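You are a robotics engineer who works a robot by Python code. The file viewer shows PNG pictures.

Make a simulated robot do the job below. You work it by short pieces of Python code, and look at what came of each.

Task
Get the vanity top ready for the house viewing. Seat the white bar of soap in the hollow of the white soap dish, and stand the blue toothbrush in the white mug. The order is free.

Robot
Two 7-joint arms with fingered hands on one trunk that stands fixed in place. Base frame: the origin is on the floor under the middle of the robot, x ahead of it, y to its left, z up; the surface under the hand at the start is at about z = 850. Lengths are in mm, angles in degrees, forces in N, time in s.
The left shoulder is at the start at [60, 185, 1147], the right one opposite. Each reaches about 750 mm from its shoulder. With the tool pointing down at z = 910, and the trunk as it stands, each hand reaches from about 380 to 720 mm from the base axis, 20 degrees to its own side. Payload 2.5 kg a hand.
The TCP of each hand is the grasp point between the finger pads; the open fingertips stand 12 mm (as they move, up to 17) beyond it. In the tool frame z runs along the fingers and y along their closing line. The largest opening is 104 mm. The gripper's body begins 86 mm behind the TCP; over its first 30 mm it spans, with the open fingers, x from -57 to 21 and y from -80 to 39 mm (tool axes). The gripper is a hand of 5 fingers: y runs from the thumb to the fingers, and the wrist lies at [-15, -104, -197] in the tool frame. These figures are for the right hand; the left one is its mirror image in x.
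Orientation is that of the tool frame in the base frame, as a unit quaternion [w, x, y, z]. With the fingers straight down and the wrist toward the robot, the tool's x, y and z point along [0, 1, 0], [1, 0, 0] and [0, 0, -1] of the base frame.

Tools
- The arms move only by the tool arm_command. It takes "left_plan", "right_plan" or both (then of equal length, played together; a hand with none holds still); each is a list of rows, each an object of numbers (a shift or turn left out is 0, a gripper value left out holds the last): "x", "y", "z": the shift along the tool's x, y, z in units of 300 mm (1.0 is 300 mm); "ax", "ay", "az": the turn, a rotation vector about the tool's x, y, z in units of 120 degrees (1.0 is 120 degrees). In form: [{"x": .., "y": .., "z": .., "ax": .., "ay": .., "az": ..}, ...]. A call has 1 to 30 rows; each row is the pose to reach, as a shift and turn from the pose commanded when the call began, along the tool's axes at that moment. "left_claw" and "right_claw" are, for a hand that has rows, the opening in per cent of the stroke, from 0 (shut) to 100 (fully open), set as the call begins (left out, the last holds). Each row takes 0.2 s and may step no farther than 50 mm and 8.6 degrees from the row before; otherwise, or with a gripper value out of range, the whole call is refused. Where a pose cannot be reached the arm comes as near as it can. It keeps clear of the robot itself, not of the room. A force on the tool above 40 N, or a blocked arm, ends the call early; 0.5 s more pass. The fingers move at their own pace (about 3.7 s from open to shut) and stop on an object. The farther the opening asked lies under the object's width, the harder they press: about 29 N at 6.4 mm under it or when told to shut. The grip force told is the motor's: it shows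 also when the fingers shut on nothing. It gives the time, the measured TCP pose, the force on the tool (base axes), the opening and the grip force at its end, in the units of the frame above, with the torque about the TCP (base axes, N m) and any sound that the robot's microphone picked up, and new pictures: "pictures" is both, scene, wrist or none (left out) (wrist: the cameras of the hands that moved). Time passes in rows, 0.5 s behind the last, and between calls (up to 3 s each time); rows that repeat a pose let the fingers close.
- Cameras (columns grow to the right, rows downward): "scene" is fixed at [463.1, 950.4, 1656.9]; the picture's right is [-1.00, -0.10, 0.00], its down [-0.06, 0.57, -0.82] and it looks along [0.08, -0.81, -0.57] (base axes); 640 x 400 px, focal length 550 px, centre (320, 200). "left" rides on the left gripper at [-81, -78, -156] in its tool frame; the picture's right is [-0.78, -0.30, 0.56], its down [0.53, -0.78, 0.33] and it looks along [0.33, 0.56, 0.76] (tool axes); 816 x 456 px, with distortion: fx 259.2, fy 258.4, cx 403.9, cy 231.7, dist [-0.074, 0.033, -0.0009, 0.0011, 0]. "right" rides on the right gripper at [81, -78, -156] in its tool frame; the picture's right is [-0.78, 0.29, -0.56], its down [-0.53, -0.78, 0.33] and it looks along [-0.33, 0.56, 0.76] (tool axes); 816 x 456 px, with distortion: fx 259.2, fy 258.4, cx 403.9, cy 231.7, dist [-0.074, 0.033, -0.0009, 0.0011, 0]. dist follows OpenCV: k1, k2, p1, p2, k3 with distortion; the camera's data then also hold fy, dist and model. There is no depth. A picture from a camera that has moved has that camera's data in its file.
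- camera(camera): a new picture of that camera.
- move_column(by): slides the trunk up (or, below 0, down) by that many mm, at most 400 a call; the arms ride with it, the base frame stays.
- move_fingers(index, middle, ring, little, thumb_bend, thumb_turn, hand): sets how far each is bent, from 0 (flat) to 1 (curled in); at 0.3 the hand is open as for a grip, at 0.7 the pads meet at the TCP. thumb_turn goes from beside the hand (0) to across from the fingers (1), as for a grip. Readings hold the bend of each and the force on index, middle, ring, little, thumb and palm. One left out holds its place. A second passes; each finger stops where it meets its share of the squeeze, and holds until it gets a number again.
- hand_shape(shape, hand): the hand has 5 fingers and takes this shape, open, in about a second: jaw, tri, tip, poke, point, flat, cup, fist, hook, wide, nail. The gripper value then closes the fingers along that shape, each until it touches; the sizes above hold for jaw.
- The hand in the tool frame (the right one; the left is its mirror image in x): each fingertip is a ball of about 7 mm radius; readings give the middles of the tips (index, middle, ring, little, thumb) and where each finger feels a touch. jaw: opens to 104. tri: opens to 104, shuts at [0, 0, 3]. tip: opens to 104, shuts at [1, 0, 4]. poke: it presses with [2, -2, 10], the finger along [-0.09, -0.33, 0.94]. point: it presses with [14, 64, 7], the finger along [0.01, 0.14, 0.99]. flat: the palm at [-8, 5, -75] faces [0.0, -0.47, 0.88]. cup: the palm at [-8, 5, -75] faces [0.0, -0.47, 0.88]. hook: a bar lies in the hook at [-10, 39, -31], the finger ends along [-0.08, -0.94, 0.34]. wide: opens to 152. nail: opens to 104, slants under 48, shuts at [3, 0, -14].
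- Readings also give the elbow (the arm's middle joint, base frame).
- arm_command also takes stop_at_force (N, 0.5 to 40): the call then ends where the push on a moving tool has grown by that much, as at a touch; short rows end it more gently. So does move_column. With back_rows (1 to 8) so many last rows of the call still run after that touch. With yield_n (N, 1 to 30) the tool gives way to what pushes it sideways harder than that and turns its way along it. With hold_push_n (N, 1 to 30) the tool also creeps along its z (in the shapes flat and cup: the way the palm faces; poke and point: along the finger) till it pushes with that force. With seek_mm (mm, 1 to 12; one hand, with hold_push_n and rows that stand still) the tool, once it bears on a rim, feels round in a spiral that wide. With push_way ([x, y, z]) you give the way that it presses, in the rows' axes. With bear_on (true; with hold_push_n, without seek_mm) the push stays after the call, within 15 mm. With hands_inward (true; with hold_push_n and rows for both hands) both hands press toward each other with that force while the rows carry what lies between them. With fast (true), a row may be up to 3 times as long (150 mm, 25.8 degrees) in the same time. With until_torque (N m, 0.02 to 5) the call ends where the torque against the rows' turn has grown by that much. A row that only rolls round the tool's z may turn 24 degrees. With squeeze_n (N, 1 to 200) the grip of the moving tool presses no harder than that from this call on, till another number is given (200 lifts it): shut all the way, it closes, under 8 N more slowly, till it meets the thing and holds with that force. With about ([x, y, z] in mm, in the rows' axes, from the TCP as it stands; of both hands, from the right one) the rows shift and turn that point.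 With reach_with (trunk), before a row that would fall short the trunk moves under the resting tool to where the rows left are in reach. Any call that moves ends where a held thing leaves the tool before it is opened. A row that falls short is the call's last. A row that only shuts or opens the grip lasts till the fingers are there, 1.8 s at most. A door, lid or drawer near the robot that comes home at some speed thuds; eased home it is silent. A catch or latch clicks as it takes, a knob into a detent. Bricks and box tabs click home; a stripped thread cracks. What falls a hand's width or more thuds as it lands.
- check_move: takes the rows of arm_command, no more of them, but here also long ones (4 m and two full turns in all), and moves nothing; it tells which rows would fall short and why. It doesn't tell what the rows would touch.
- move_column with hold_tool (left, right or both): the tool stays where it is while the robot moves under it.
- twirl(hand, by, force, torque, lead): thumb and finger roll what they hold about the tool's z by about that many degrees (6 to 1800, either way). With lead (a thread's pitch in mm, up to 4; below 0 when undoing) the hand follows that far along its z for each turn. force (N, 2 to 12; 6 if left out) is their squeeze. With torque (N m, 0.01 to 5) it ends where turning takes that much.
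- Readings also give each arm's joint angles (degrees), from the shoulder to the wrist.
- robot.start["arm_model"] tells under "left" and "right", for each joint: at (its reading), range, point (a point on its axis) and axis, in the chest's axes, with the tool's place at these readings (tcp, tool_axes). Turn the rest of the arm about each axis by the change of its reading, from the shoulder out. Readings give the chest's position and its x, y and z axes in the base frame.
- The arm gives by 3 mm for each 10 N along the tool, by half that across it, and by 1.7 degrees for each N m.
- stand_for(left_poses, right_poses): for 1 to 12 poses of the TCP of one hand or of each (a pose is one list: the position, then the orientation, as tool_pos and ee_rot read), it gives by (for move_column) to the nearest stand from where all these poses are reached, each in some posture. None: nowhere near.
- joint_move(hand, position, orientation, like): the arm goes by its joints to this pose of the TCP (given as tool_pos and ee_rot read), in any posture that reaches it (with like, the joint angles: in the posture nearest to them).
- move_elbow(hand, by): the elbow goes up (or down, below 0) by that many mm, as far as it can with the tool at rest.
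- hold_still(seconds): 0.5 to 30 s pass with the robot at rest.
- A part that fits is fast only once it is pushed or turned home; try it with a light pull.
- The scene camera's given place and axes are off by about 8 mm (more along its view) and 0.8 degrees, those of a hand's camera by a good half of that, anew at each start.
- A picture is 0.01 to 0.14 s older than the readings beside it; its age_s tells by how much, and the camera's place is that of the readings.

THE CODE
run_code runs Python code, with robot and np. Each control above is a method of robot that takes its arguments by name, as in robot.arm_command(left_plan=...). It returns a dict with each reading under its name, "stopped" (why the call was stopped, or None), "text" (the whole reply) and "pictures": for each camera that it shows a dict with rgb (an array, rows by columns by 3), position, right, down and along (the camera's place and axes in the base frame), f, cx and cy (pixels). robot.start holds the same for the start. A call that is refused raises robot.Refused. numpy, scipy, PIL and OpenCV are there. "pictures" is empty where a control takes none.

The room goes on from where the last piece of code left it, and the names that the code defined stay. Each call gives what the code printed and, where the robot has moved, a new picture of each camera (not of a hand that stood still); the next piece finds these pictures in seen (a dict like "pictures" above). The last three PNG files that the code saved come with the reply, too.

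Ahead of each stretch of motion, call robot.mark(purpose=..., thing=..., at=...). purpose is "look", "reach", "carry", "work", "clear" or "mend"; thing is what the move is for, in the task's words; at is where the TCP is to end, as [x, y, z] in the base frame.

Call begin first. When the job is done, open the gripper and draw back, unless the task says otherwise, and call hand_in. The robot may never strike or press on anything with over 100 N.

Request:
begin()

```text
The code runs in /workdir/runs/start0.
time_s: 0.0
left_tool_pos: [410.4, 153.4, 1129.5]
left_ee_rot: [-0.001, 0.708, 0.707, 0.0]
left_force: [0.1, 0.1, 0.2]
left_moment: [0.02, -0.02, 0.0]
left_finger_gap: 103.7
left_finger_force: 0.1
left_shape: jaw
left_bend: [0.3, 0.3, 0.3, 0.3, 0.3, 0.97]
left_finger forces: [0.1, 0.0, 0.0, 0.0, 0.1, 0.0]
left_fingertips: [[-6.0, 58.0, 2.9], [11.6, 59.0, 4.0], [28.1, 60.3, -0.3], [42.5, 56.8, -19.1], [0.4, -59.2, 2.2]]
left_joint angles: [92.0, 44.3, -47.0, 118.5, 74.8, -115.3, 61.3]
left_elbow: [264.2, 363.0, 1166.4]
right_tool_pos: [497.7, -180.7, 1147.3]
right_ee_rot: [0.0, 0.708, 0.707, -0.001]
right_force: [-0.2, -0.3, -0.2]
right_moment: [0.0, -0.04, -0.01]
right_finger_gap: 103.3
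right_finger_force: 0.1
right_shape: jaw
right_bend: [0.3, 0.3, 0.3, 0.3, 0.3, 0.97]
right_finger forces: [0.0, 0.1, 0.1, 0.1, 0.0, 0.1]
right_fingertips: [[6.6, 57.6, 1.8], [-10.8, 58.7, 3.8], [-28.1, 58.9, 0.1], [-43.0, 57.1, -18.7], [-0.5, -59.4, 2.8]]
right_joint angles: [101.2, 43.9, -61.5, 95.2, -107.8, 101.0, -135.1]
right_elbow: [259.5, -357.7, 1195.0]
trunk travel left (down, up): [-702.0, 148.0]
chest position: [4.9, -0.5, 1146.6]
chest axes: [[1.0, -0.0004, -0.0039], [0.0004, 1.0, 0.0001], [0.0039, -0.0001, 1.0]]
at 0 s; pictures: scene, right, left
```

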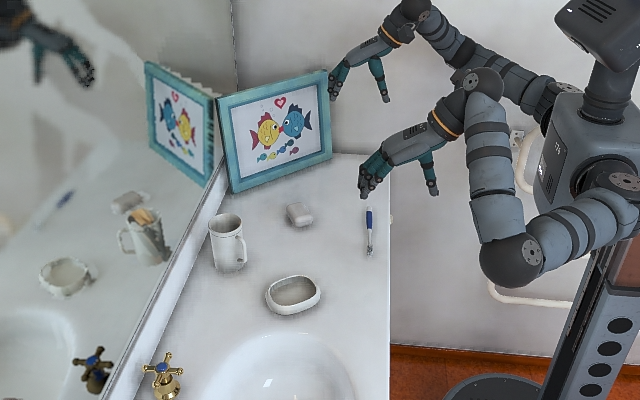

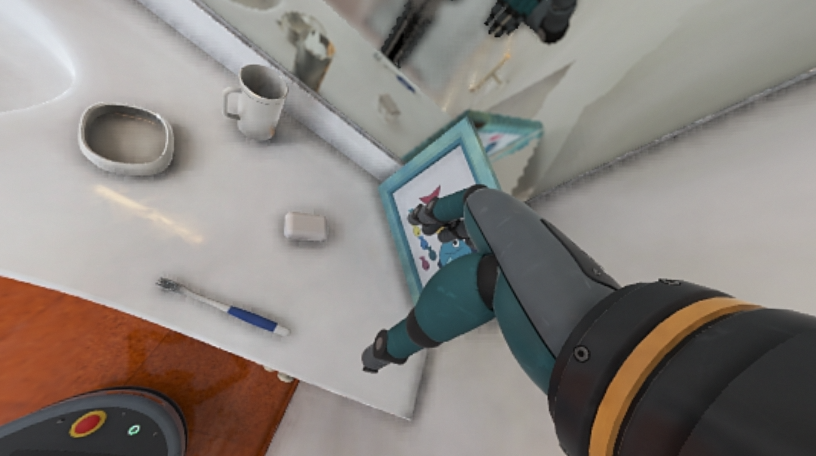

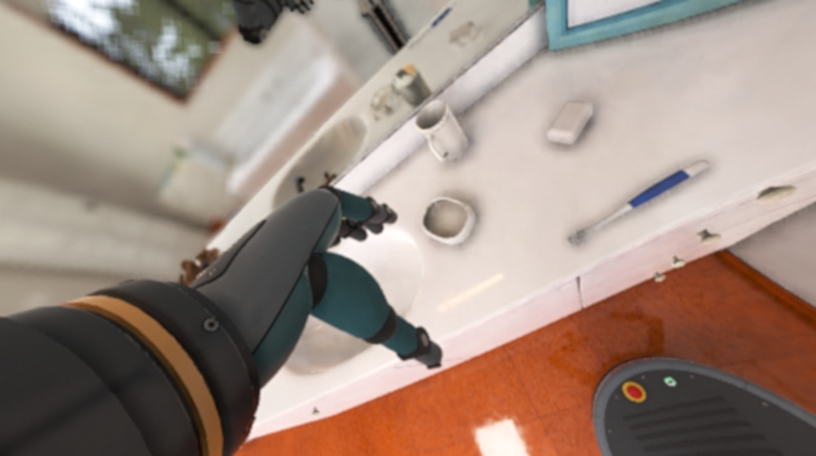

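```python
import cv2, json
from PIL import Image
S=robot.start
print(S.keys())
for k,p in S['pictures'].items():
    print(k,{a:(b if a!='rgb' else b.shape) for a,b in p.items()})
print(S['arm_model'])
def crop(p,box,s,name):
    im=Image.fromarray(p['rgb'] if isinstance(p,dict) else p).crop(box)
    im=im.resize((im.width*s,im.height*s),Image.BICUBIC); im.save(name)
P0=S['pictures']
crop(P0['scene'],(190,170,410,330),5,'a.png')
crop(P0['right'],(60,40,360,360),4,'b.png')
crop(P0['left'],(400,80,730,270),4,'c.png')
```

```text
dict_keys(['stopped', 'text', 'time_s', 'left_tool_pos', 'left_ee_rot', 'left_force', 'left_moment', 'left_finger_gap', 'left_finger_force', 'left_shape', 'left_bend', 'left_finger forces', 'left_fingertips', 'left_joint angles', 'left_elbow', 'right_tool_pos', 'right_ee_rot', 'right_force', 'right_moment', 'right_finger_gap', 'right_finger_force', 'right_shape', 'right_bend', 'right_finger forces', 'right_fingertips', 'right_joint angles', 'right_elbow', 'trunk travel left (down, up)', 'chest position', 'chest axes', 'pictures', 'arm_model'])
scene {'position': array([ 463.1,  950.4, 1656.9]), 'right': array([-0.9951, -0.0992,  0.    ]), 'down': array([-0.0569,  0.5711, -0.8189]), 'along': array([ 0.0812, -0.8148, -0.574 ]), 'f': 549.5, 'cx': 320.0, 'cy': 200.0, 'age_s': 0.099, 'rgb': (400, 640, 3)}
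right {'position': array([ 419.5,  -99. , 1302. ]), 'right': array([ 0.297 , -0.7752,  0.5575]), 'down': array([-0.7776, -0.5352, -0.33  ]), 'along': array([ 0.5542, -0.3356, -0.7617]), 'f': 259.2, 'cx': 403.9, 'cy': 231.7, 'fy': 258.4, 'dist': array([-0.074 ,  0.033 , -0.0009,  0.0011,  0.    ]), 'model': 'radial', 'age_s': 0.046, 'rgb': (456, 816, 3)}
left {'position': array([ 333.8,   71.7, 1285.2]), 'right': array([-0.2982, -0.7759, -0.5558]), 'down': array([-0.7761,  0.5361, -0.3319]), 'along': array([ 0.5556,  0.3324, -0.7621]), 'f': 259.2, 'cx': 403.9, 'cy': 231.7, 'fy': 258.4, 'dist': array([-0.074 ,  0.033 , -0.0009,  0.0011,  0.    ]), 'model': 'radial', 'age_s': 0.029, 'rgb': (456, 816, 3)}
{'left': {'at': [91.96, 44.32, -47.01, 118.53, 74.84, -115.29, 61.35], 'range': [[-66.0, 170.0], [-23.0, 147.0], [-147.0, 147.0], [2.0, 144.0], [-164.0, 164.0], [-115.0, 115.0], [-172.0, 172.0]], 'point': [[55.5, 124.9, 0.2], [55.5, 185.1, 0.2], [113.4, 241.7, 2.4], [258.3, 363.3, 21.5], [282.3, 305.8, 77.9], [297.0, 168.2, 182.4], [330.4, 168.2, 138.7]], 'axis': [[0.0, -1.0, 0.0001], [-0.0381, 0.0001, 0.9993], [-0.7149, -0.6987, -0.0272], [0.5039, -0.4879, -0.7128], [-0.0845, 0.7934, -0.6028], [-0.6979, -0.4789, -0.5325], [-0.607, 0.0008, 0.7947]], 'slides': [False, False, False, False, False, False, False], 'tcp': [402.7, 153.1, -14.2], 'tool_axes': [[0.001, 1.0, -0.0002], [1.0, -0.001, 0.0064], [0.0064, -0.0002, -1.0]]}, 'right': {'at': [101.17, 43.93, -61.45, 95.19, -107.79, 100.99, -135.1], 'range': [[-66.0, 170.0], [-23.0, 147.0], [-147.0, 147.0], [2.0, 144.0], [-164.0, 164.0], [-115.0, 115.0], [-172.0, 172.0]], 'point': [[55.5, -124.7, 0.2], [55.5, -184.9, 0.2], [112.7, -241.1, 11.7], [256.2, -359.6, 50.4], [306.8, -315.7, 101.1], [382.6, -195.6, 200.6], [416.0, -195.6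, 156.9]], 'axis': [[0.0, -1.0, 0.0001], [0.1976, -0.0001, -0.9803], [0.706, -0.6938, 0.1424], [-0.4986, -0.3441, 0.7956], [0.437, 0.6928, 0.5736], [-0.5605, 0.7085, -0.4288], [0.6073, -0.0004, -0.7945]], 'slides': [False, False, False, False, False, False, False], 'tcp': [488.4, -180.7, 4.0], 'tool_axes': [[0.0004, 1.0, -0.0002], [1.0, -0.0004, 0.0068], [0.0068, -0.0002, -1.0]]}}
at 0 s; pictures: a.png, b.png, c.png
```

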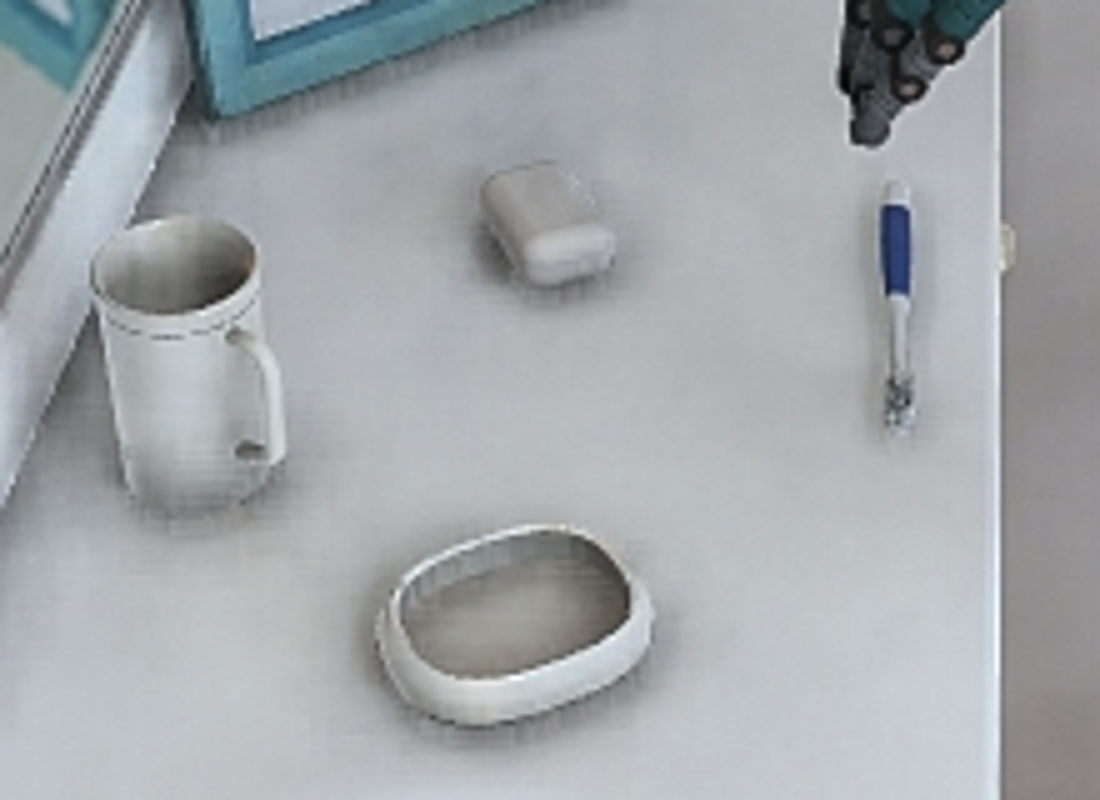

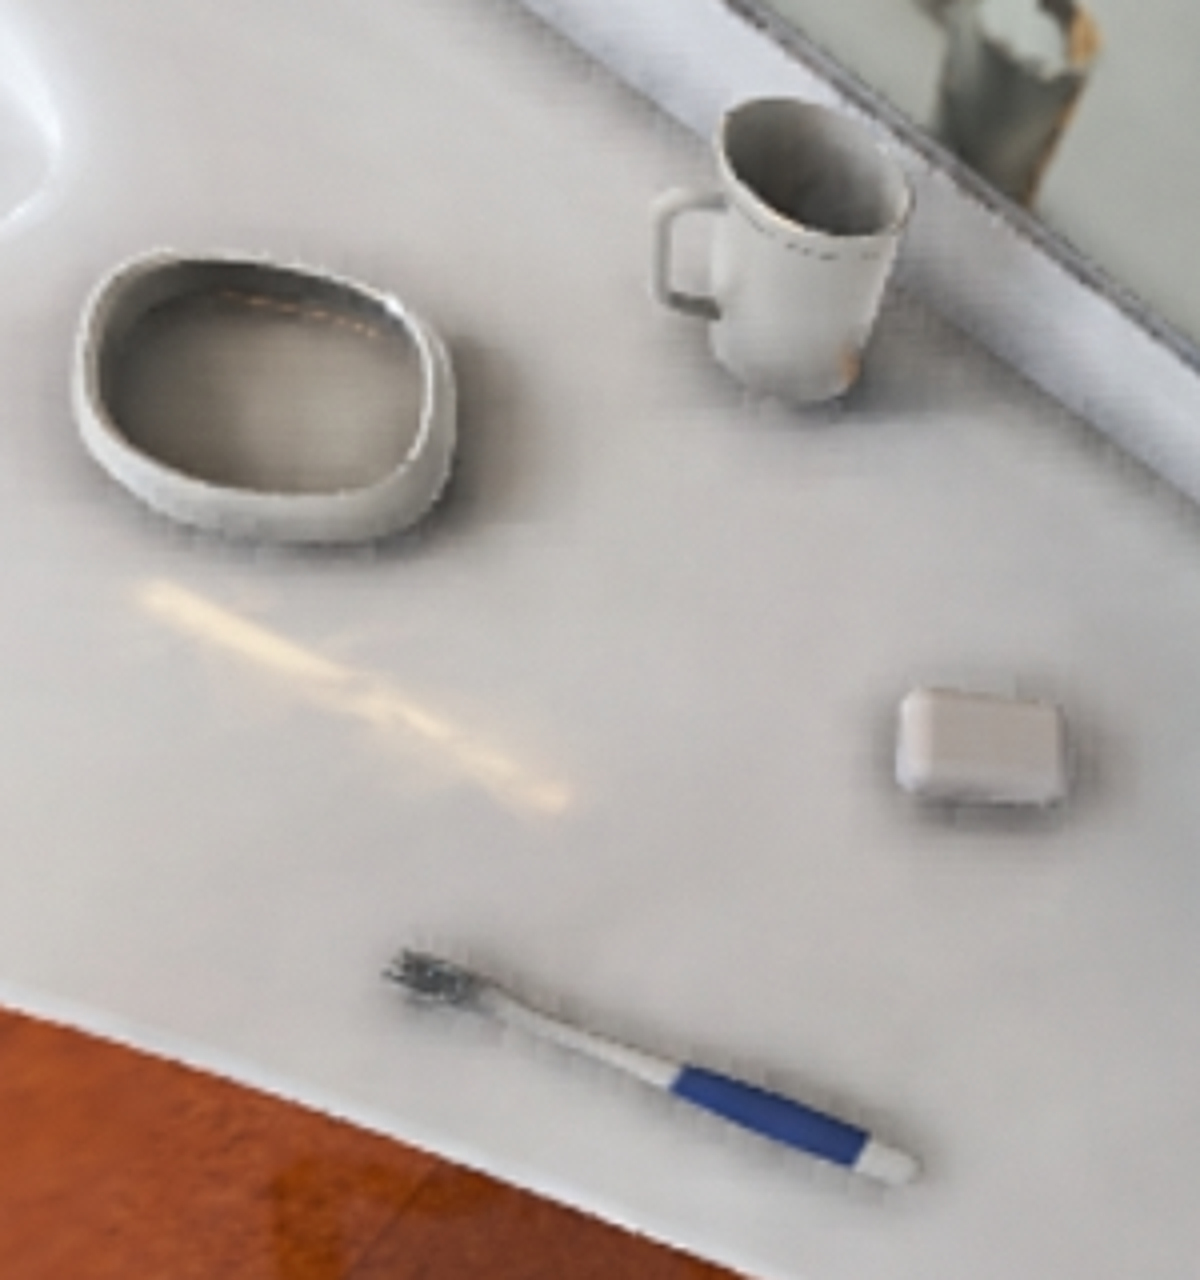

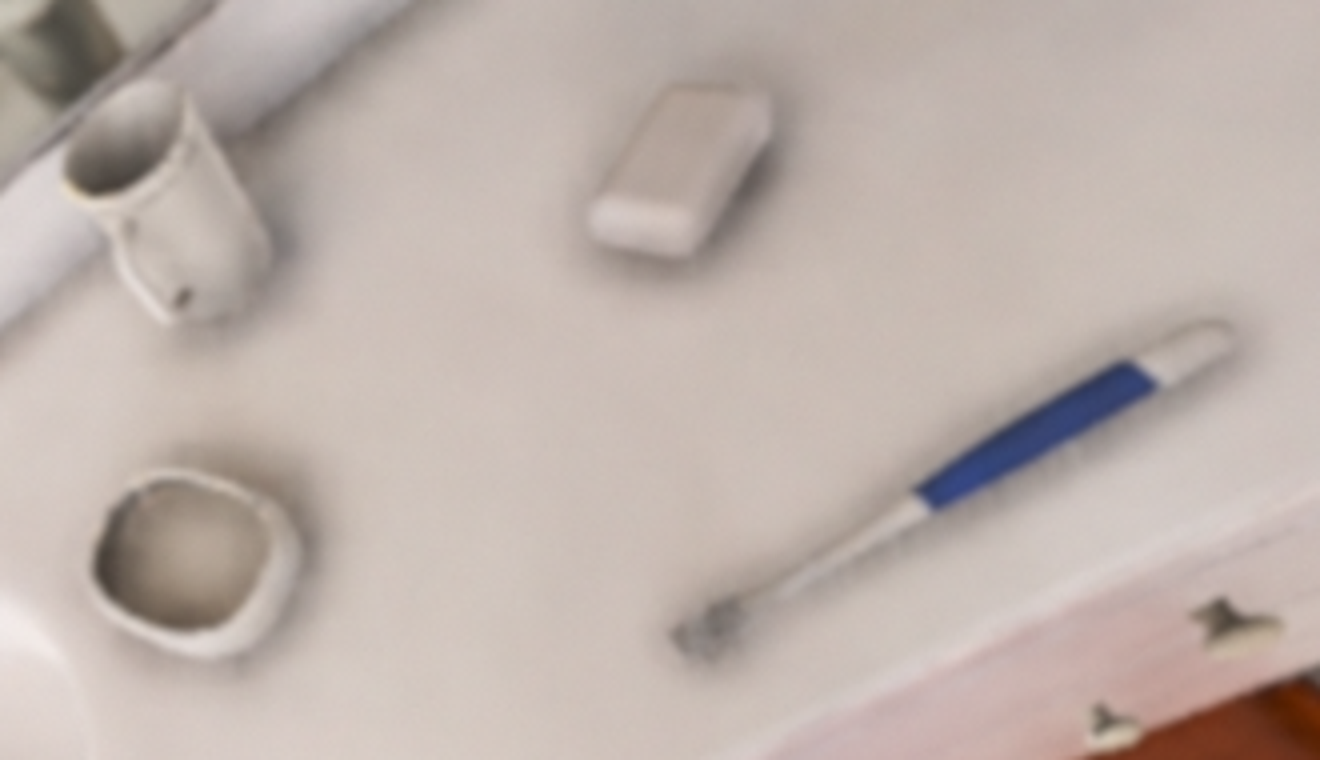

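```python
from scipy.spatial.transform import Rotation as Rot
np.set_printoptions(precision=1,suppress=True)
def ray(p,u,v):
    if 'dist' in p:
        K=np.array([[p['f'],0,p['cx']],[0,p['fy'],p['cy']],[0,0,1]])
        x,y=cv2.undistortPointsIter(np.array([[[u,v]]],float),K,np.array(p['dist']),None,None,(3,100,1e-9))[0,0]
    else: x,y=(u-p['cx'])/p['f'],(v-p['cy'])/p['f']
    d=x*np.array(p['right'])+y*np.array(p['down'])+np.array(p['along'])
    return np.array(p['position'],float),d/np.linalg.norm(d)
def proj(p,X):
    X=np.atleast_2d(X)-np.array(p['position'])
    c=np.stack([X@p['right'],X@p['down'],X@p['along']],1)
    x,y=c[:,0]/c[:,2],c[:,1]/c[:,2]
    if 'dist' in p:
        k1,k2,p1,p2,k3=p['dist']; r=x*x+y*y; s=1+k1*r+k2*r*r
        x,y=x*s+2*p1*x*y+p2*(r+2*x*x), y*s+p1*(r+2*y*y)+2*p2*x*y
        return np.stack([x*p['f']+p['cx'],y*p['fy']+p['cy']],1)
    return np.stack([x*p['f']+p['cx'],y*p['f']+p['cy']],1)
def onz(p,u,v,z):
    o,d=ray(p,u,v); return o+d*(z-o[2])/d[2]
def tri(obs):
    A=np.zeros((3,3));b=np.zeros(3);R=[]
    for p,u,v in obs:
        o,d=ray(p,u,v);M=np.eye(3)-np.outer(d,d);A+=M;b+=M@o;R.append((o,M))
    X=np.linalg.solve(A,b)
    return X,np.array([np.linalg.norm(M@(X-o)) for o,M in R])
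def sc(x,y): return (P0['scene'],190+x/5-.5,170+y/5-.5)
def rc(x,y): return (P0['right'],60+x/4-.5,40+y/4-.5)
def lc(x,y): return (P0['left'],400+x/4-.5,80+y/4-.5)
F={'blue_neck':[sc(897,295),rc(676,1078),lc(925,498)],
'blue_tail':[sc(896,205),rc(863,1148),lc(1145,371)],
'tail':[sc(895,183),rc(920,1168),lc(1232,332)],
'head':[sc(899,405),rc(430,977),lc(708,632)],
'soap':[sc(547,205),rc(990,735),lc(680,150)],
'mugrim':[sc(176,266),rc(814,167),lc(128,142)],
'dishrim':[sc(515,603),rc(260,373),lc(182,553)]}
for k,o in F.items():
    print(k,*tri(o),'hands',*tri(o[1:]))
```

```text
blue_neck [456.2 -80.6 857.7] [6.6 3.5 6.8] hands [460.6 -81.9 852.3] [4.1 4.1]
blue_tail [ 459.2 -148.7  860.5] [7.1 4.1 6.4] hands [ 464.7 -152.1  850.8] [3.4 3.4]
tail [ 460.1 -171.9  856.8] [7.  4.5 5.2] hands [ 466.1 -176.6  844.5] [2.2 2.2]
head [452.8  -0.1 857.3] [6.1 3.7 5.9] hands [457.5  -0.1 848.6] [3.3 3.3]
soap [ 623.8 -106.1  881. ] [5.1 3.8 5.5] hands [ 631.4 -108.5  873.3] [3.5 3.5]
mugrim [750.8  69.1 964.3] [1.4 4.2 4.8] hands [763.5  72.1 953.6] [3.4 3.4]
dishrim [600.2 158.3 875. ] [2.9 2.6 4.2] hands [603.2 159.3 872.5] [3.1 3.1]
at 0 s; pictures: none, as the robot has not moved
```

```python
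crop(P0['scene'],(130,40,460,260),4,'a.png')
crop(P0['right'],(240,90,560,440),4,'b.png')
crop(P0['left'],(500,0,816,420),3,'c.png')
```

```text
at 0 s; pictures: a.png, b.png, c.png
```

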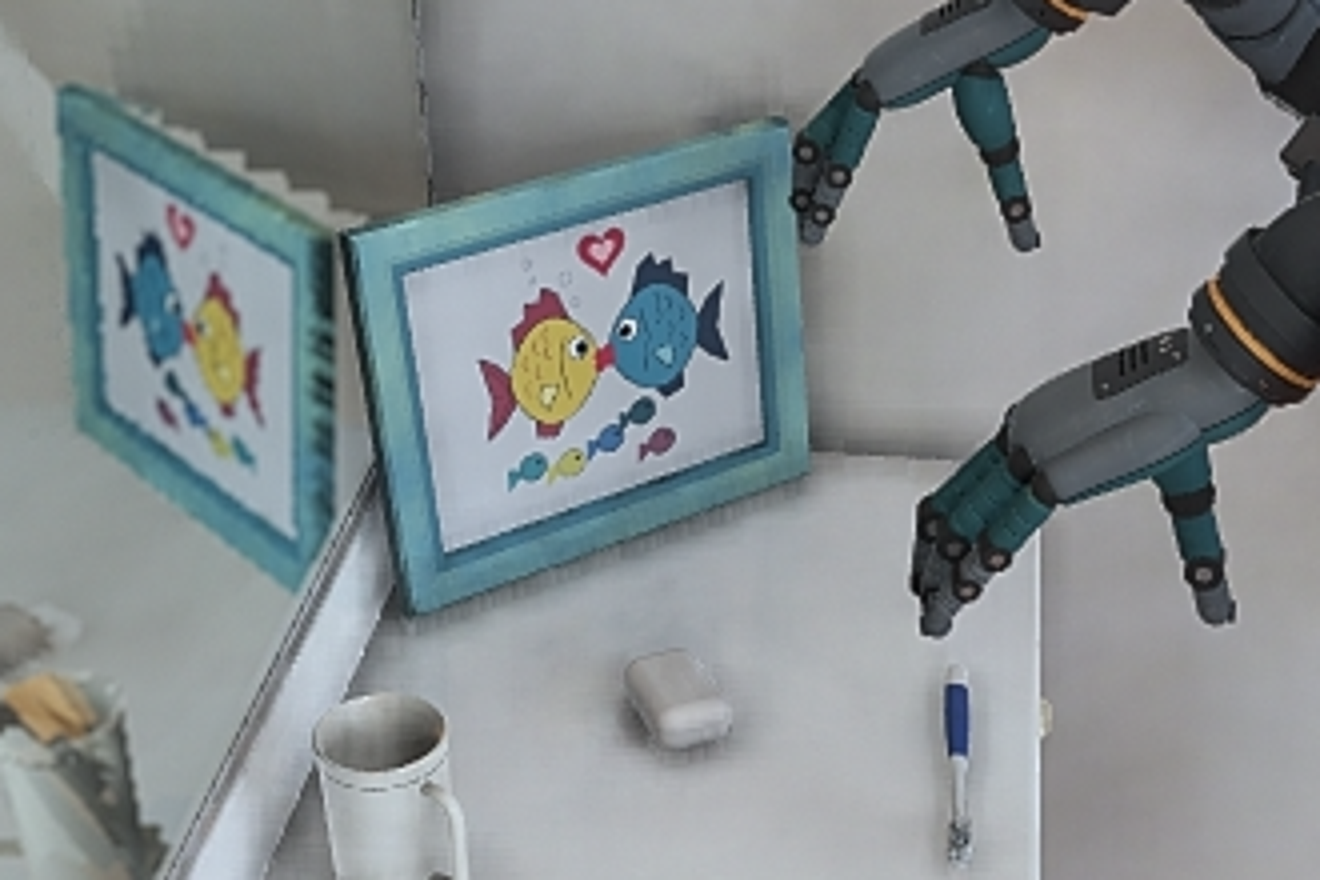

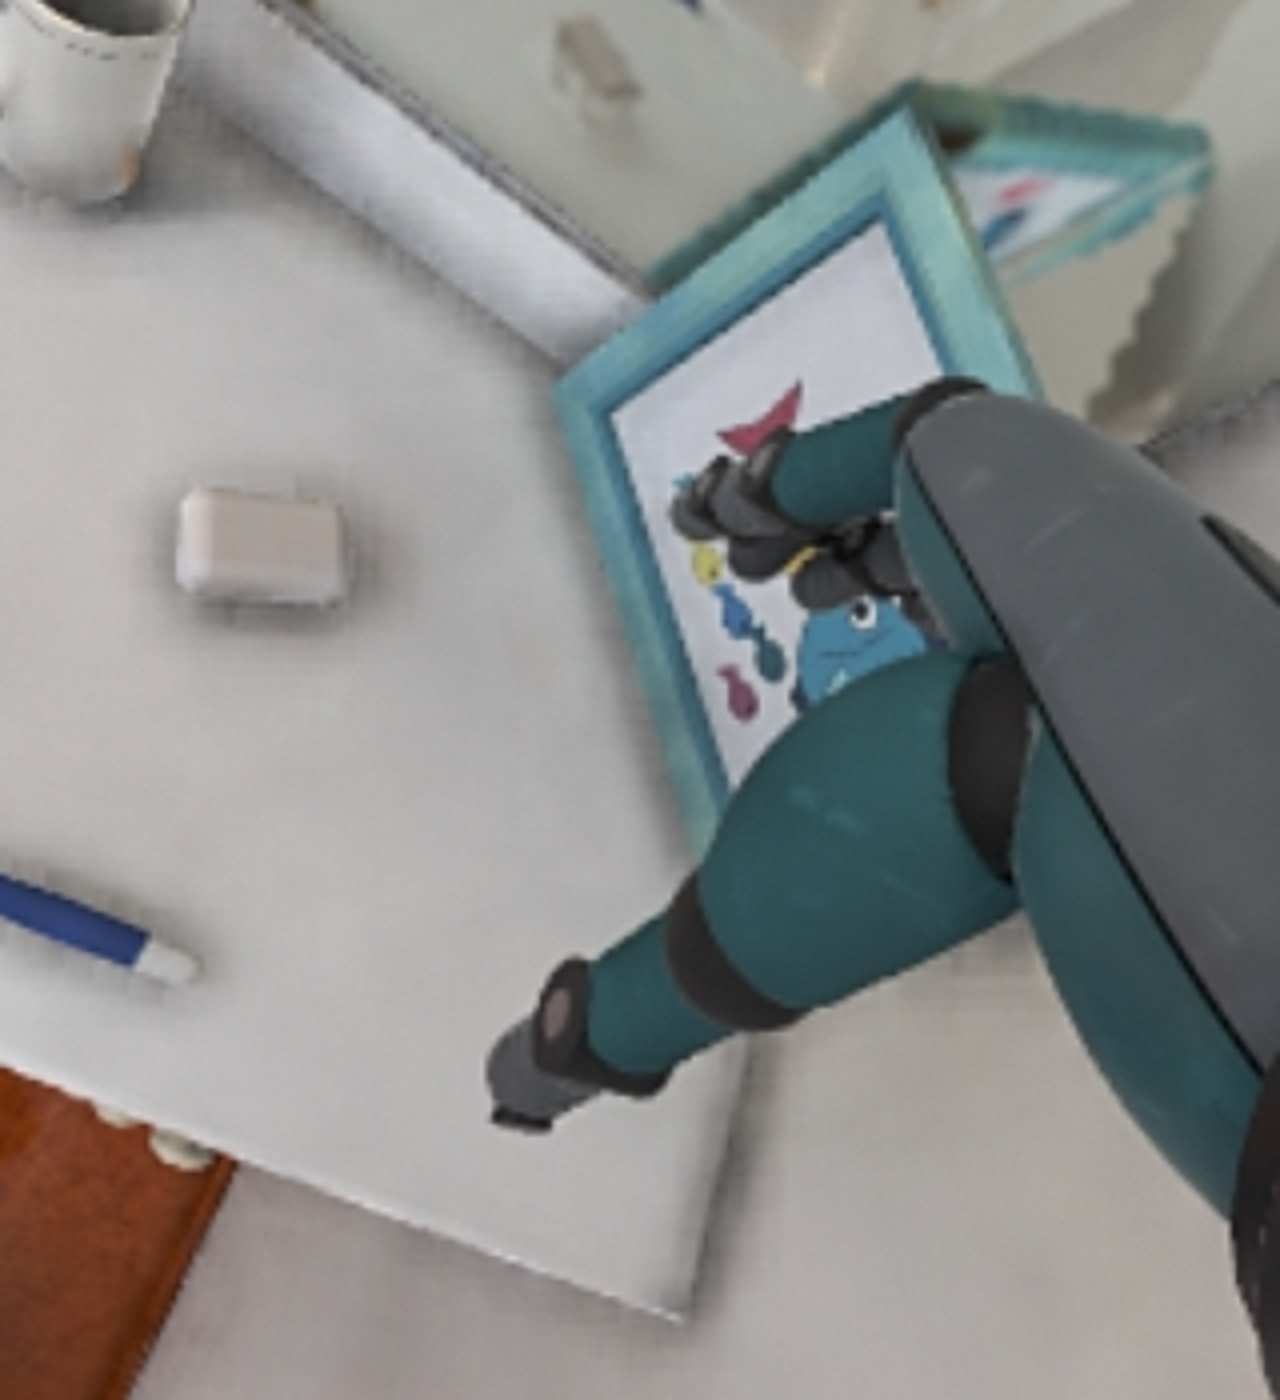

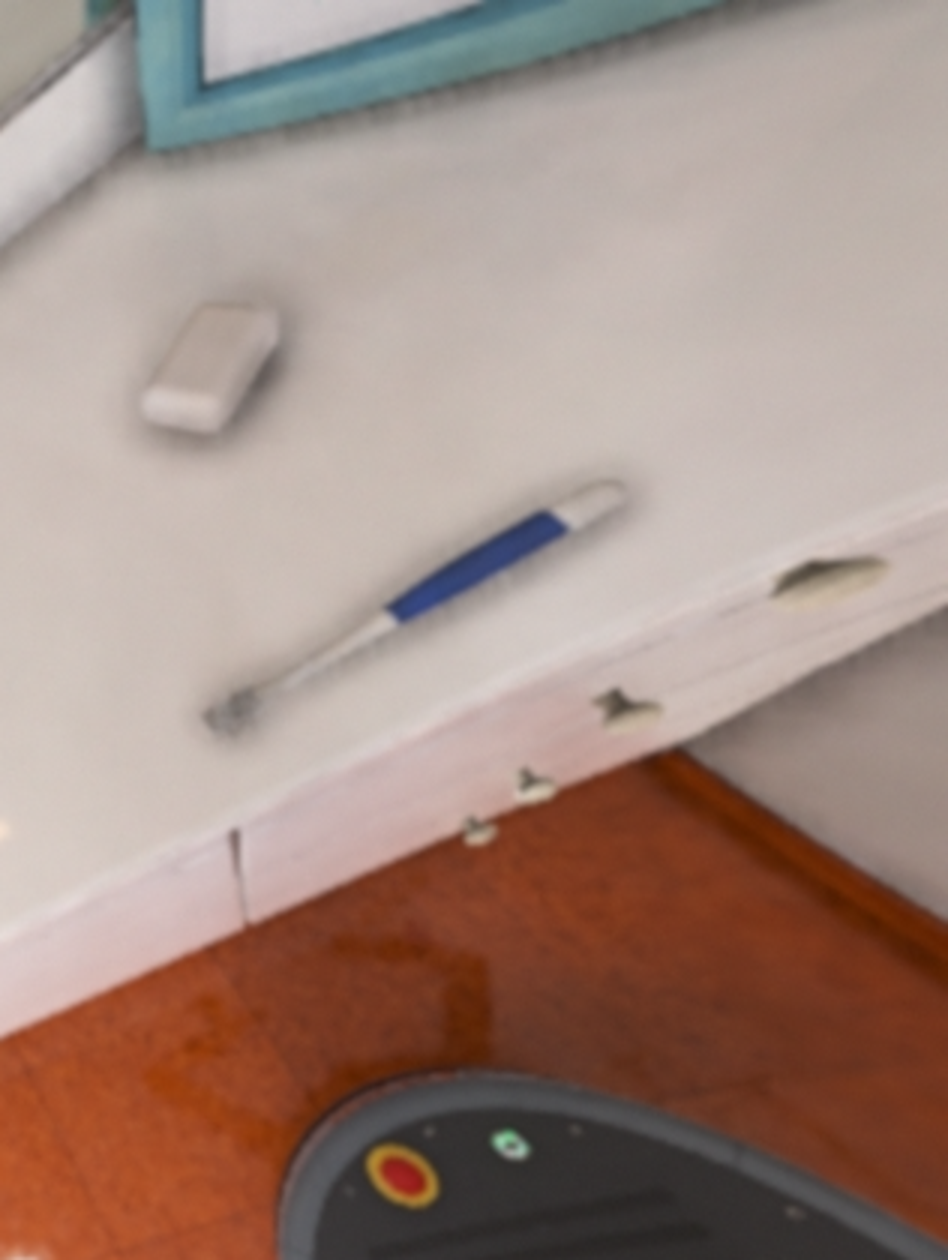

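```python
from scipy.optimize import least_squares
def Rq(q): return Rot.from_quat([q[1],q[2],q[3],q[0]]).as_matrix()
def qR(R):
    q=Rot.from_matrix(R).as_quat(); return [float(q[3]),float(q[0]),float(q[1]),float(q[2])]
def pose(r,h): return np.array(r[h+'_tool_pos'],float),Rq(r[h+'_ee_rot'])
for k in P0: P0[k]['name']=k
CAL={k:np.zeros(6) for k in P0}
def cor(p,c=None):
    c=CAL[p['name']] if c is None else c
    A=np.stack([p['right'],p['down'],p['along']],1)
    B=A@Rot.from_rotvec(np.radians(c[3:])).as_matrix()
    q=dict(p); q['position']=np.array(p['position'])+A@c[:3]; q['right'],q['down'],q['along']=B.T
    return q
def px(p,box,s): return lambda x,y:(p,box[0]+x/s-.5,box[1]+y/s-.5)
s2=px(P0['scene'],(130,40),4); r2=px(P0['right'],(240,90),4); l2=px(P0['left'],(500,0),3)
F.update({'f_bl':[s2(445,552),r2(610,414),l2(206,84)],'f_tl':[s2(402,276),r2(882,220)],
'f_obl':[s2(413,614),r2(553,390),l2(149,150)],'eye':[s2(625,330),r2(861,609)],'pfish':[s2(660,441),r2(741,697)],
'yfish':[s2(570,463),r2(706,563)],'tailtip':[s2(478,358),r2(801,381)],
'estop':[(P0['right'],87.5,423.5),l2(402,1176)],'green':[(P0['right'],134,430),l2(510,1144)]})
W={'soap':3,'head':2,'tail':1.5,'mugrim':1.2,'dishrim':1.5}
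def tipw(r,h,i):
    t,R=pose(r,h); return t+R@np.array(r[h+'_fingertips'][i])
KN=[(s2(1022,238),tipw(S,'right',4),1),(s2(1213,610),tipw(S,'left',4),1),(s2(935,621),tipw(S,'left',2),1.5),
(r2(522,1075),tipw(S,'right',4),2),(r2(697,513),tipw(S,'right',0),2),((P0['left'],431,353.5),tipw(S,'left',4),2)]
for (p,u,v),X,w in KN: print(p['name'],u,v,proj(p,X))
def BA(verbose=True):
    names=list(CAL); keys=list(F)
    x0=np.concatenate([CAL[n] for n in names]+[tri([(cor(p),u,v) for p,u,v in F[k]])[0] for k in keys])
    def res(x):
        C={n:x[6*i:6*i+6] for i,n in enumerate(names)}; X=x[18:].reshape(-1,3); r=[]
        for n in names: r+=list(C[n]/(np.array([5,5,8,.5,.5,.5]) if n=='scene' else np.array([2.7,2.7,4,.28,.28,.28])))
        for k,Xk in zip(keys,X):
            for p,u,v in F[k]: r+=list((proj(cor(p,C[p['name']]),Xk)[0]-[u,v])/W.get(k,.6))
        for (p,u,v),Xk,w in KN: r+=list((proj(cor(p,C[p['name']]),Xk)[0]-[u,v])/w)
        return np.array(r)
    s=least_squares(res,x0,loss='soft_l1',x_scale='jac')
    for i,n in enumerate(names): CAL[n]=s.x[6*i:6*i+6]; print(n,np.round(CAL[n],2).tolist())
    sd=np.sqrt(np.diag(np.linalg.inv(s.jac.T@s.jac)))[18:].reshape(-1,3)
    X=dict(zip(keys,s.x[18:].reshape(-1,3)))
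    for i,k in enumerate(keys): print(k,X[k],'sd',sd[i],[round(float(np.linalg.norm(proj(cor(p),X[k])[0]-[u,v])),1) for p,u,v in F[k]])
    print([np.round(proj(cor(p),Xk)[0]-[u,v],1).tolist() for (p,u,v),Xk,w in KN])
    return X
LM=BA()
```

```text
scene 385.0 99.0 [[382.  98.]]
scene 432.75 192.0 [[430.8 191.3]]
scene 363.25 194.75 [[360.6 195.3]]
right 370.0 358.25 [[374.2 362.1]]
right 413.75 217.75 [[417.2 215.6]]
left 431 353.5 [[434.3 365.3]]
scene [1.42, 1.35, -5.04, 0.07, -0.37, -0.33]
right [2.47, 0.34, -5.44, 0.18, 0.01, 0.01]
left [0.32, 2.04, -7.93, -0.11, 0.3, 0.09]
blue_neck [456.  -83.7 855.2] sd [1.5 1.8 3.6] [0.2, 0.1, 0.3]
blue_tail [ 459.5 -153.9  856. ] sd [1.6 2.2 3.8] [0.3, 0.7, 0.4]
tail [ 460.1 -178.4  851.2] sd [2.2 3.3 6.1] [0.4, 2.0, 1.1]
head [452.6  -1.9 854.7] sd [2.2 2.3 5.7] [0.3, 0.5, 0.6]
soap [ 627.5 -110.5  876.2] sd [5.7 4.6 9. ] [0.6, 0.5, 0.6]
mugrim [755.8  69.5 961.6] sd [3.4 2.3 3.8] [0.6, 0.1, 0.5]
dishrim [600.9 160.1 873.5] sd [2.7 2.6 4.2] [0.7, 0.4, 1.0]
f_bl [ 795.9 -224.2  884.7] sd [3.8 3.1 4.5] [0.2, 0.2, 0.1]
f_tl [ 811.4 -242.  1073.2] sd [4.  2.9 3.3] [0.2, 0.1]
f_obl [ 813.3 -195.4  854.5] sd [3.9 3.2 4.9] [0.0, 0.8, 0.5]
eye [ 692.  -337.9  994.9] sd [3.5 4.2 4.2] [0.2, 0.1]
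pfish [ 671.5 -342.8  909.1] sd [3.3 4.4 5. ] [0.1, 0.1]
yfish [ 724.9 -295.9  915.1] sd [3.5 3.8 4.6] [0.0, 0.0]
tailtip [ 774.  -265.3 1006.7] sd [3.8 3.2 3.8] [0.0, 0.0]
estop [165.5  41.5 228.4] sd [ 6.8  3.8 29.5] [0.2, 0.1]
green [166.6 -48.7 228.8] sd [ 6.6  3.7 28.5] [0.4, 0.3]
[[0.2, -0.2], [0.4, -0.1], [-0.2, 0.7], [1.2, 0.1], [0.3, -1.3], [0.2, 1.8]]
at 0 s; pictures: none, as the robot has not moved
```

```python
def view(p,X,half,s=None,curves=(),size=520):
    q=cor(p); u,v=proj(q,X)[0]; d=np.linalg.norm(np.array(X)-q['position'])
    pts=proj(q,np.array(X)+half*np.array([[1,0,0],[-1,0,0],[0,1,0],[0,-1,0],[0,0,1],[0,0,-1]]))
    h=np.abs(pts-[u,v]).max(); s=size/(2*h)
    M=np.array([[s,0,size/2-s*u],[0,s,size/2-s*v]])
    im=cv2.warpAffine(p['rgb'],M,(size,size),flags=cv2.INTER_CUBIC).copy()
    for i,c in enumerate(curves):
        uv=proj(q,c)*s+M[:,2]
        for a in uv: cv2.circle(im,(int(round(a[0])),int(round(a[1]))),1,[(255,0,0),(0,200,0),(0,0,255),(255,0,255)][i%4],-1)
    return im
def sup(c,a,b,ang,z,n=2,N=60):
    t=np.linspace(0,2*np.pi,N,endpoint=False); r=(np.abs(np.cos(t)/a)**n+np.abs(np.sin(t)/b)**n)**(-1/n)
    t=t+np.radians(ang); return np.stack([c[0]+r*np.cos(t),c[1]+r*np.sin(t),np.full(N,z)],1)
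def fitsup(obs,x0,fixn=None):
    def res(x):
        r=[]
        for p,u,v in obs:
            X=onz(cor(p),u,v,x[5]); d=X[:2]-x[:2]; t=np.arctan2(d[1],d[0])-np.radians(x[4]); n=fixn or x[6]
            r.append(np.linalg.norm(d)-(abs(np.cos(t)/x[2])**n+abs(np.sin(t)/x[3])**n)**(-1/n))
        return r
    s=least_squares(res,x0); print(s.x,np.std(s.fun)); return s.x
dish_obs=[sc(*a) for a in [(396,610),(410,575),(450,551),(500,534),(545,526),(590,537),(622,570),(634,603),(615,637),(570,662),(520,678),(470,684),(430,670),(404,640)]]+[rc(*a) for a in [(90,370),(100,300),(130,265),(180,253),(250,257),(330,278),(395,305),(425,350),(430,410),(412,462),(370,490),(300,499),(220,490),(150,460),(105,415)]]+[lc(*a) for a in [(92,565),(108,515),(140,480),(180,472),(225,485),(265,507),(277,550),(255,600),(225,632),(185,637),(130,615)]]
D=fitsup(dish_obs,[600,160,55,40,30,875,2.5])
mug_obs=[sc(*a) for a in [(93,272),(108,241),(145,221),(190,216),(232,227),(258,258),(245,291),(210,311),(165,317),(118,303)]]+[rc(*a) for a in [(720,140),(732,108),(770,97),(820,107),(870,138),(907,185),(897,226),(850,240),(795,227),(745,187)]]+[lc(*a) for a in [(65,170),(85,125),(125,90),(165,80),(187,105),(175,152),(140,188),(100,203)]]
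Mg=fitsup(mug_obs,[755,70,36,35,30,960,2],2)
for name,pts in dict(splash_bot=[sc(190,85),sc(135,205),sc(80,330),sc(5,500),rc(520,0),rc(700,140),rc(950,330),rc(1190,500)],edge=[sc(997,50),sc(995,780),rc(0,1003),rc(740,1275)]).items():
    print(name,np.array([onz(cor(p),u,v,850) for p,u,v in pts]))
def trio(ps,X,half,curves,name,size=520): Image.fromarray(np.hstack([view(p,X,half,curves=curves,size=size) for p in ps])).save(name)
ps=list(P0.values())
trio(ps,[D[0],D[1],865],80,[sup(D,D[2],D[3],D[4],D[5],D[6]),sup(D,D[2]+4,D[3]+4,D[4],852,D[6])],'a.png')
trio(ps,[Mg[0],Mg[1],910],90,[sup(Mg,Mg[2],Mg[3],Mg[4],Mg[5]),sup(Mg,33,33,0,852)],'b.png')
trio(ps,[627,-110,865],55,[sup([627,-110],36,23,112,873,8),sup([627,-110],36,23,112,854,8)],'c.png')
```

```text
[603.4 158.4  48.1  39.1  34.4 871.5   2.7] 1.0209742164688511
[ 756.1   68.5   34.8   33.1 -234.   962.1    2. ] 1.3006810057616651
splash_bot [[ 836.3 -230.3  850. ]
 [ 837.1 -121.1  850. ]
 [ 836.7  -20.7  850. ]
 [ 836.4   98.   850. ]
 [ 835.4  249.2  850. ]
 [ 832.6  163.1  850. ]
 [ 829.5   22.2  850. ]
 [ 833.4 -130.1  850. ]]
edge [[ 409.5 -311.8  850. ]
 [ 407.4  212.3  850. ]
 [ 408.5   71.7  850. ]
 [ 407.  -138.9  850. ]]
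at 0 s; pictures: a.png, b.png, c.png
```

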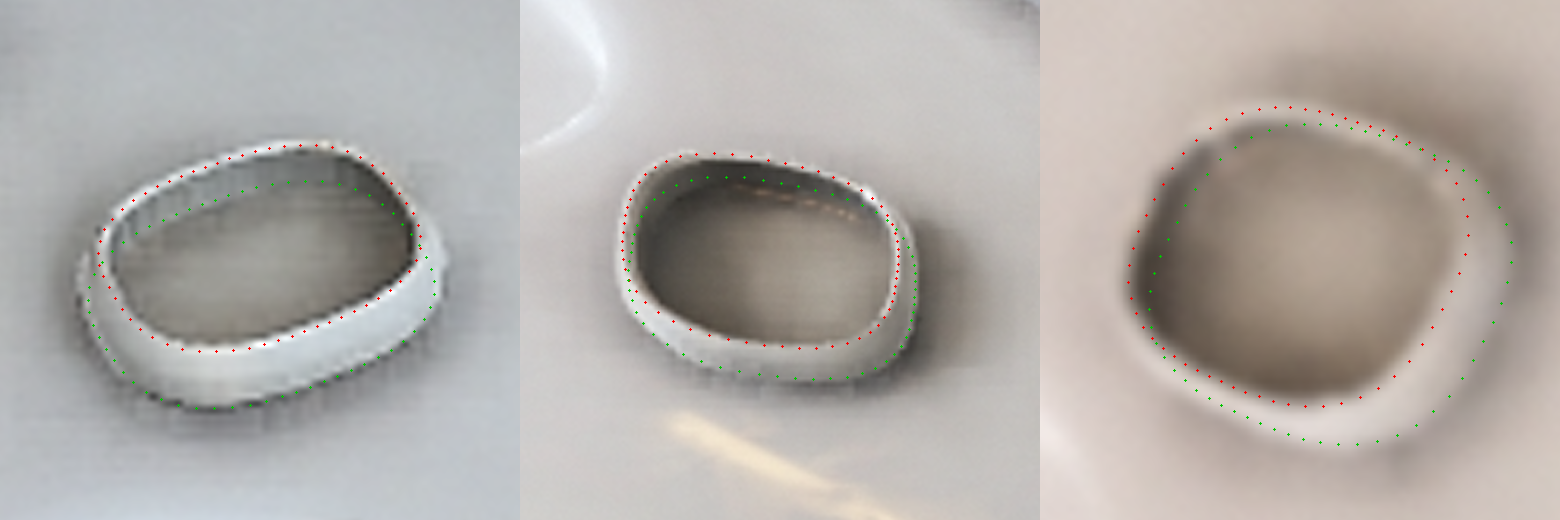

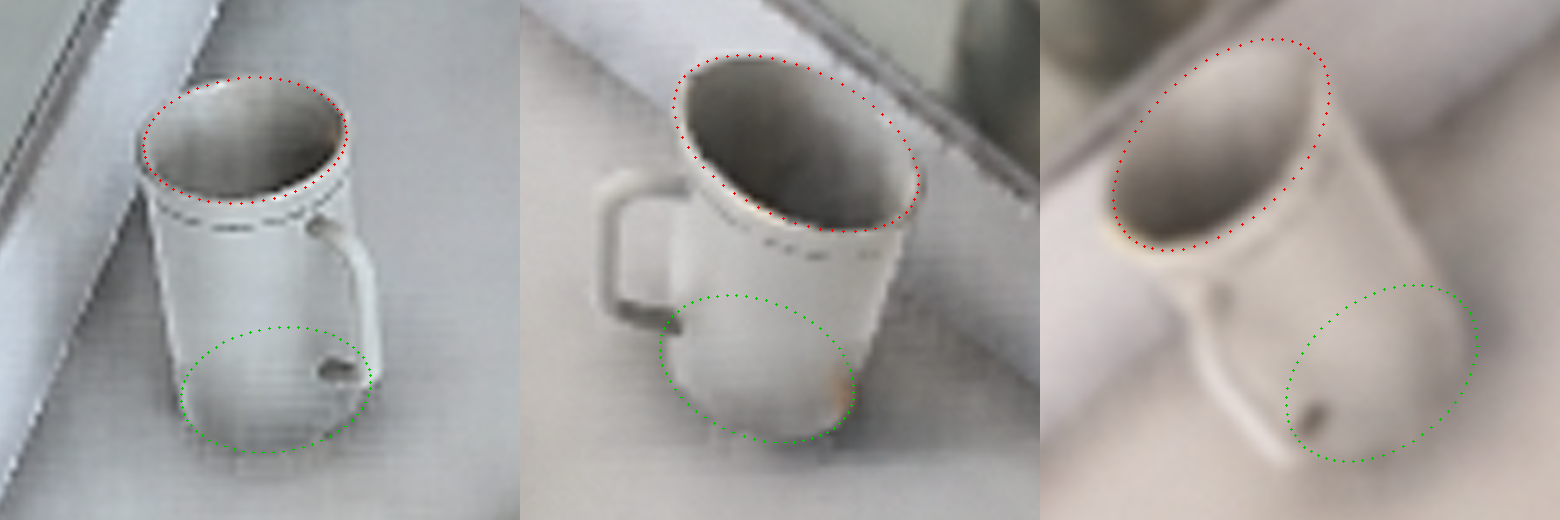

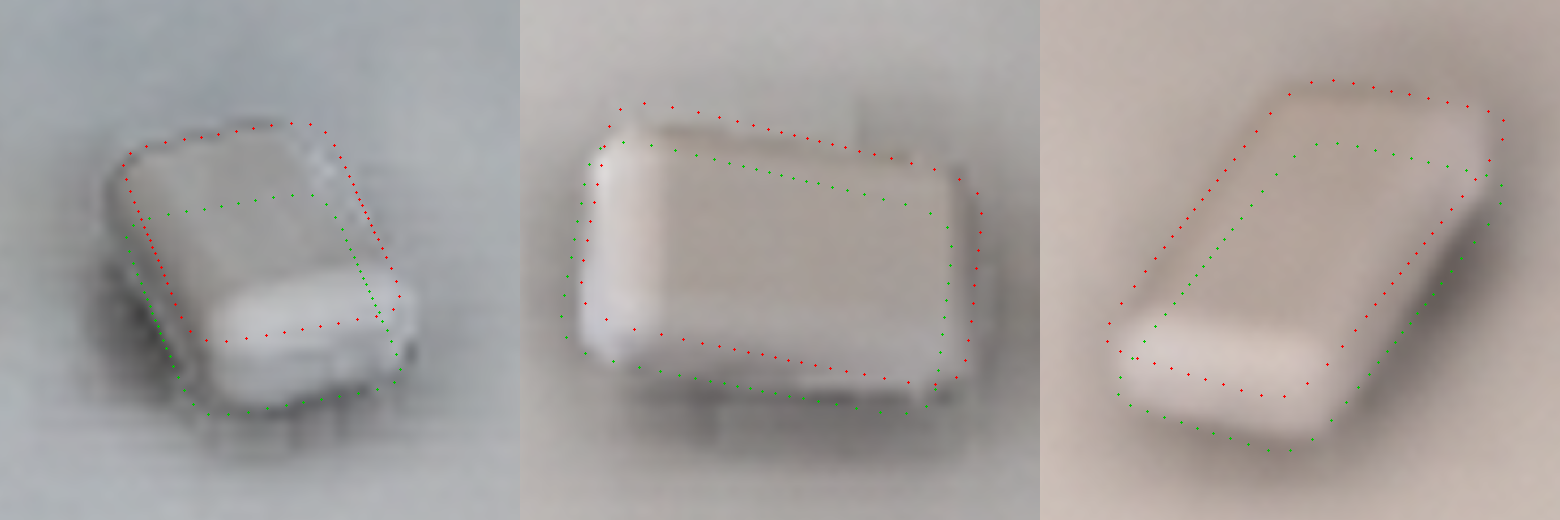

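```python
def unview(p,X,half,size=520):
    q=cor(p); u,v=proj(q,X)[0]
    pts=proj(q,np.array(X)+half*np.array([[1,0,0],[-1,0,0],[0,1,0],[0,-1,0],[0,0,1],[0,0,-1]]))
    s=size/(2*np.abs(pts-[u,v]).max())
    return lambda x,y:(p,u+(x%size-size/2)/s,v+(y%size-size/2)/s)
U=[unview(p,[627,-110,865],55) for p in ps]
soap_obs=[U[0](*a) for a in [(108,195),(130,155),(190,135),(270,125),(320,140),(360,205),(412,290),(410,360),(370,388),(290,405),(225,400),(170,340),(130,260)]]+[U[1](*a) for a in [(625,128),(720,138),(820,153),(920,168),(958,205),(965,300),(950,375),(900,392),(780,385),(660,375),(595,352),(581,290),(592,185)]]+[U[2](*a) for a in [(1300,95),(1380,95),(1470,110),(1497,160),(1460,230),(1400,320),(1340,415),(1290,440),(1200,420),(1130,395),(1120,345),(1180,250),(1240,165)]]
def fitsoap(obs,x0,z0=850):
    def res(x):
        r=[];R=Rot.from_euler('z',x[2],degrees=True).as_matrix();c=np.array([x[0],x[1],z0+x[5]/2])
        for p,u,v in obs:
            o,d=ray(cor(p),u,v); t=(c-o)@d+np.linspace(-60,60,481); Q=np.abs((o+t[:,None]*d-c)@R)-(x[3:6]/2-x[6])
            r.append((np.linalg.norm(np.maximum(Q,0),axis=1)+np.minimum(Q.max(1),0)-x[6]).min())
        return r
    s=least_squares(res,x0); print(s.x,np.std(s.fun)); return s.x
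SP=fitsoap(soap_obs,[627,-110,116,70,46,25,8])
AM=S['arm_model']
def fk(h,q,chest):
    m=AM[h];R=np.eye(3);t=np.zeros(3);pts=[]
    for i in range(7):
        a=np.array(m['axis'][i]);p=np.array(m['point'][i]);pts.append(R@p+t)
        Ri=Rot.from_rotvec(a/np.linalg.norm(a)*np.radians(q[i]-m['at'][i])).as_matrix()
        t=t+R@(p-Ri@p);R=R@Ri
    C=np.array(S['chest axes']).T
    return chest+C@(R@m['tcp']+t),C@R@np.array(m['tool_axes']).T,chest+np.array(pts)@C.T
def ik(h,X,R,q0,chest):
    lo,hi=np.array(AM[h]['range']).T; q0=np.clip(q0,lo+.01,hi-.01)
    def res(q):
        t,Q,_=fk(h,q,chest); return np.r_[t-X,3*np.degrees(Rot.from_matrix(Q@R.T).as_rotvec()),.02*(q-q0)]
    s=least_squares(res,q0,bounds=(lo,hi)); return s.x,np.linalg.norm(s.fun[:6])
RD=np.array([[0,1,0],[1,0,0],[0,0,-1.]]).T
def Rz(a): return Rot.from_euler('z',a,degrees=True).as_matrix()
def Ry(a): return Rot.from_euler('y',a,degrees=True).as_matrix()
def Rx(a): return Rot.from_euler('x',a,degrees=True).as_matrix()
def ori(yaw,t=0): return Rz(yaw)@RD@Ry(-t)   # t>0: the wrist leans to tool +x
print(ori(26,45)@[-15,-104,-197])
for t in (35,40,45,50,55):
    for yw in (114,124):
        print('right',t,yw,robot.stand_for(right_poses=[[627,-110,868]+qR(ori(26,t)),[603,158,875]+qR(ori(yw,t)),[603,158,910]+qR(ori(yw,t))])['text'][:200])
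for t in (-20,-25,-30):
    print('left',t,robot.stand_for(left_poses=[[627,-110,868]+qR(ori(-64,t)),[603,158,880]+qR(ori(34,t))])['text'][:200])
```

```text
[ 626.7 -110.4  117.9   70.    44.5   26.9    7.8] 0.8906684259011917
[-149.9   70.1  149.9]
right 35 114 by: None
right 35 124 by: None
right 40 114 by: None
right 40 124 by: None
right 45 114 by: None
right 45 124 by: None
right 50 114 by: -100.0
right 50 124 by: None
right 55 114 by: -100.0
right 55 124 by: None
left -20 by: None
left -25 by: None
left -30 by: None
at 0 s; pictures: scene
```

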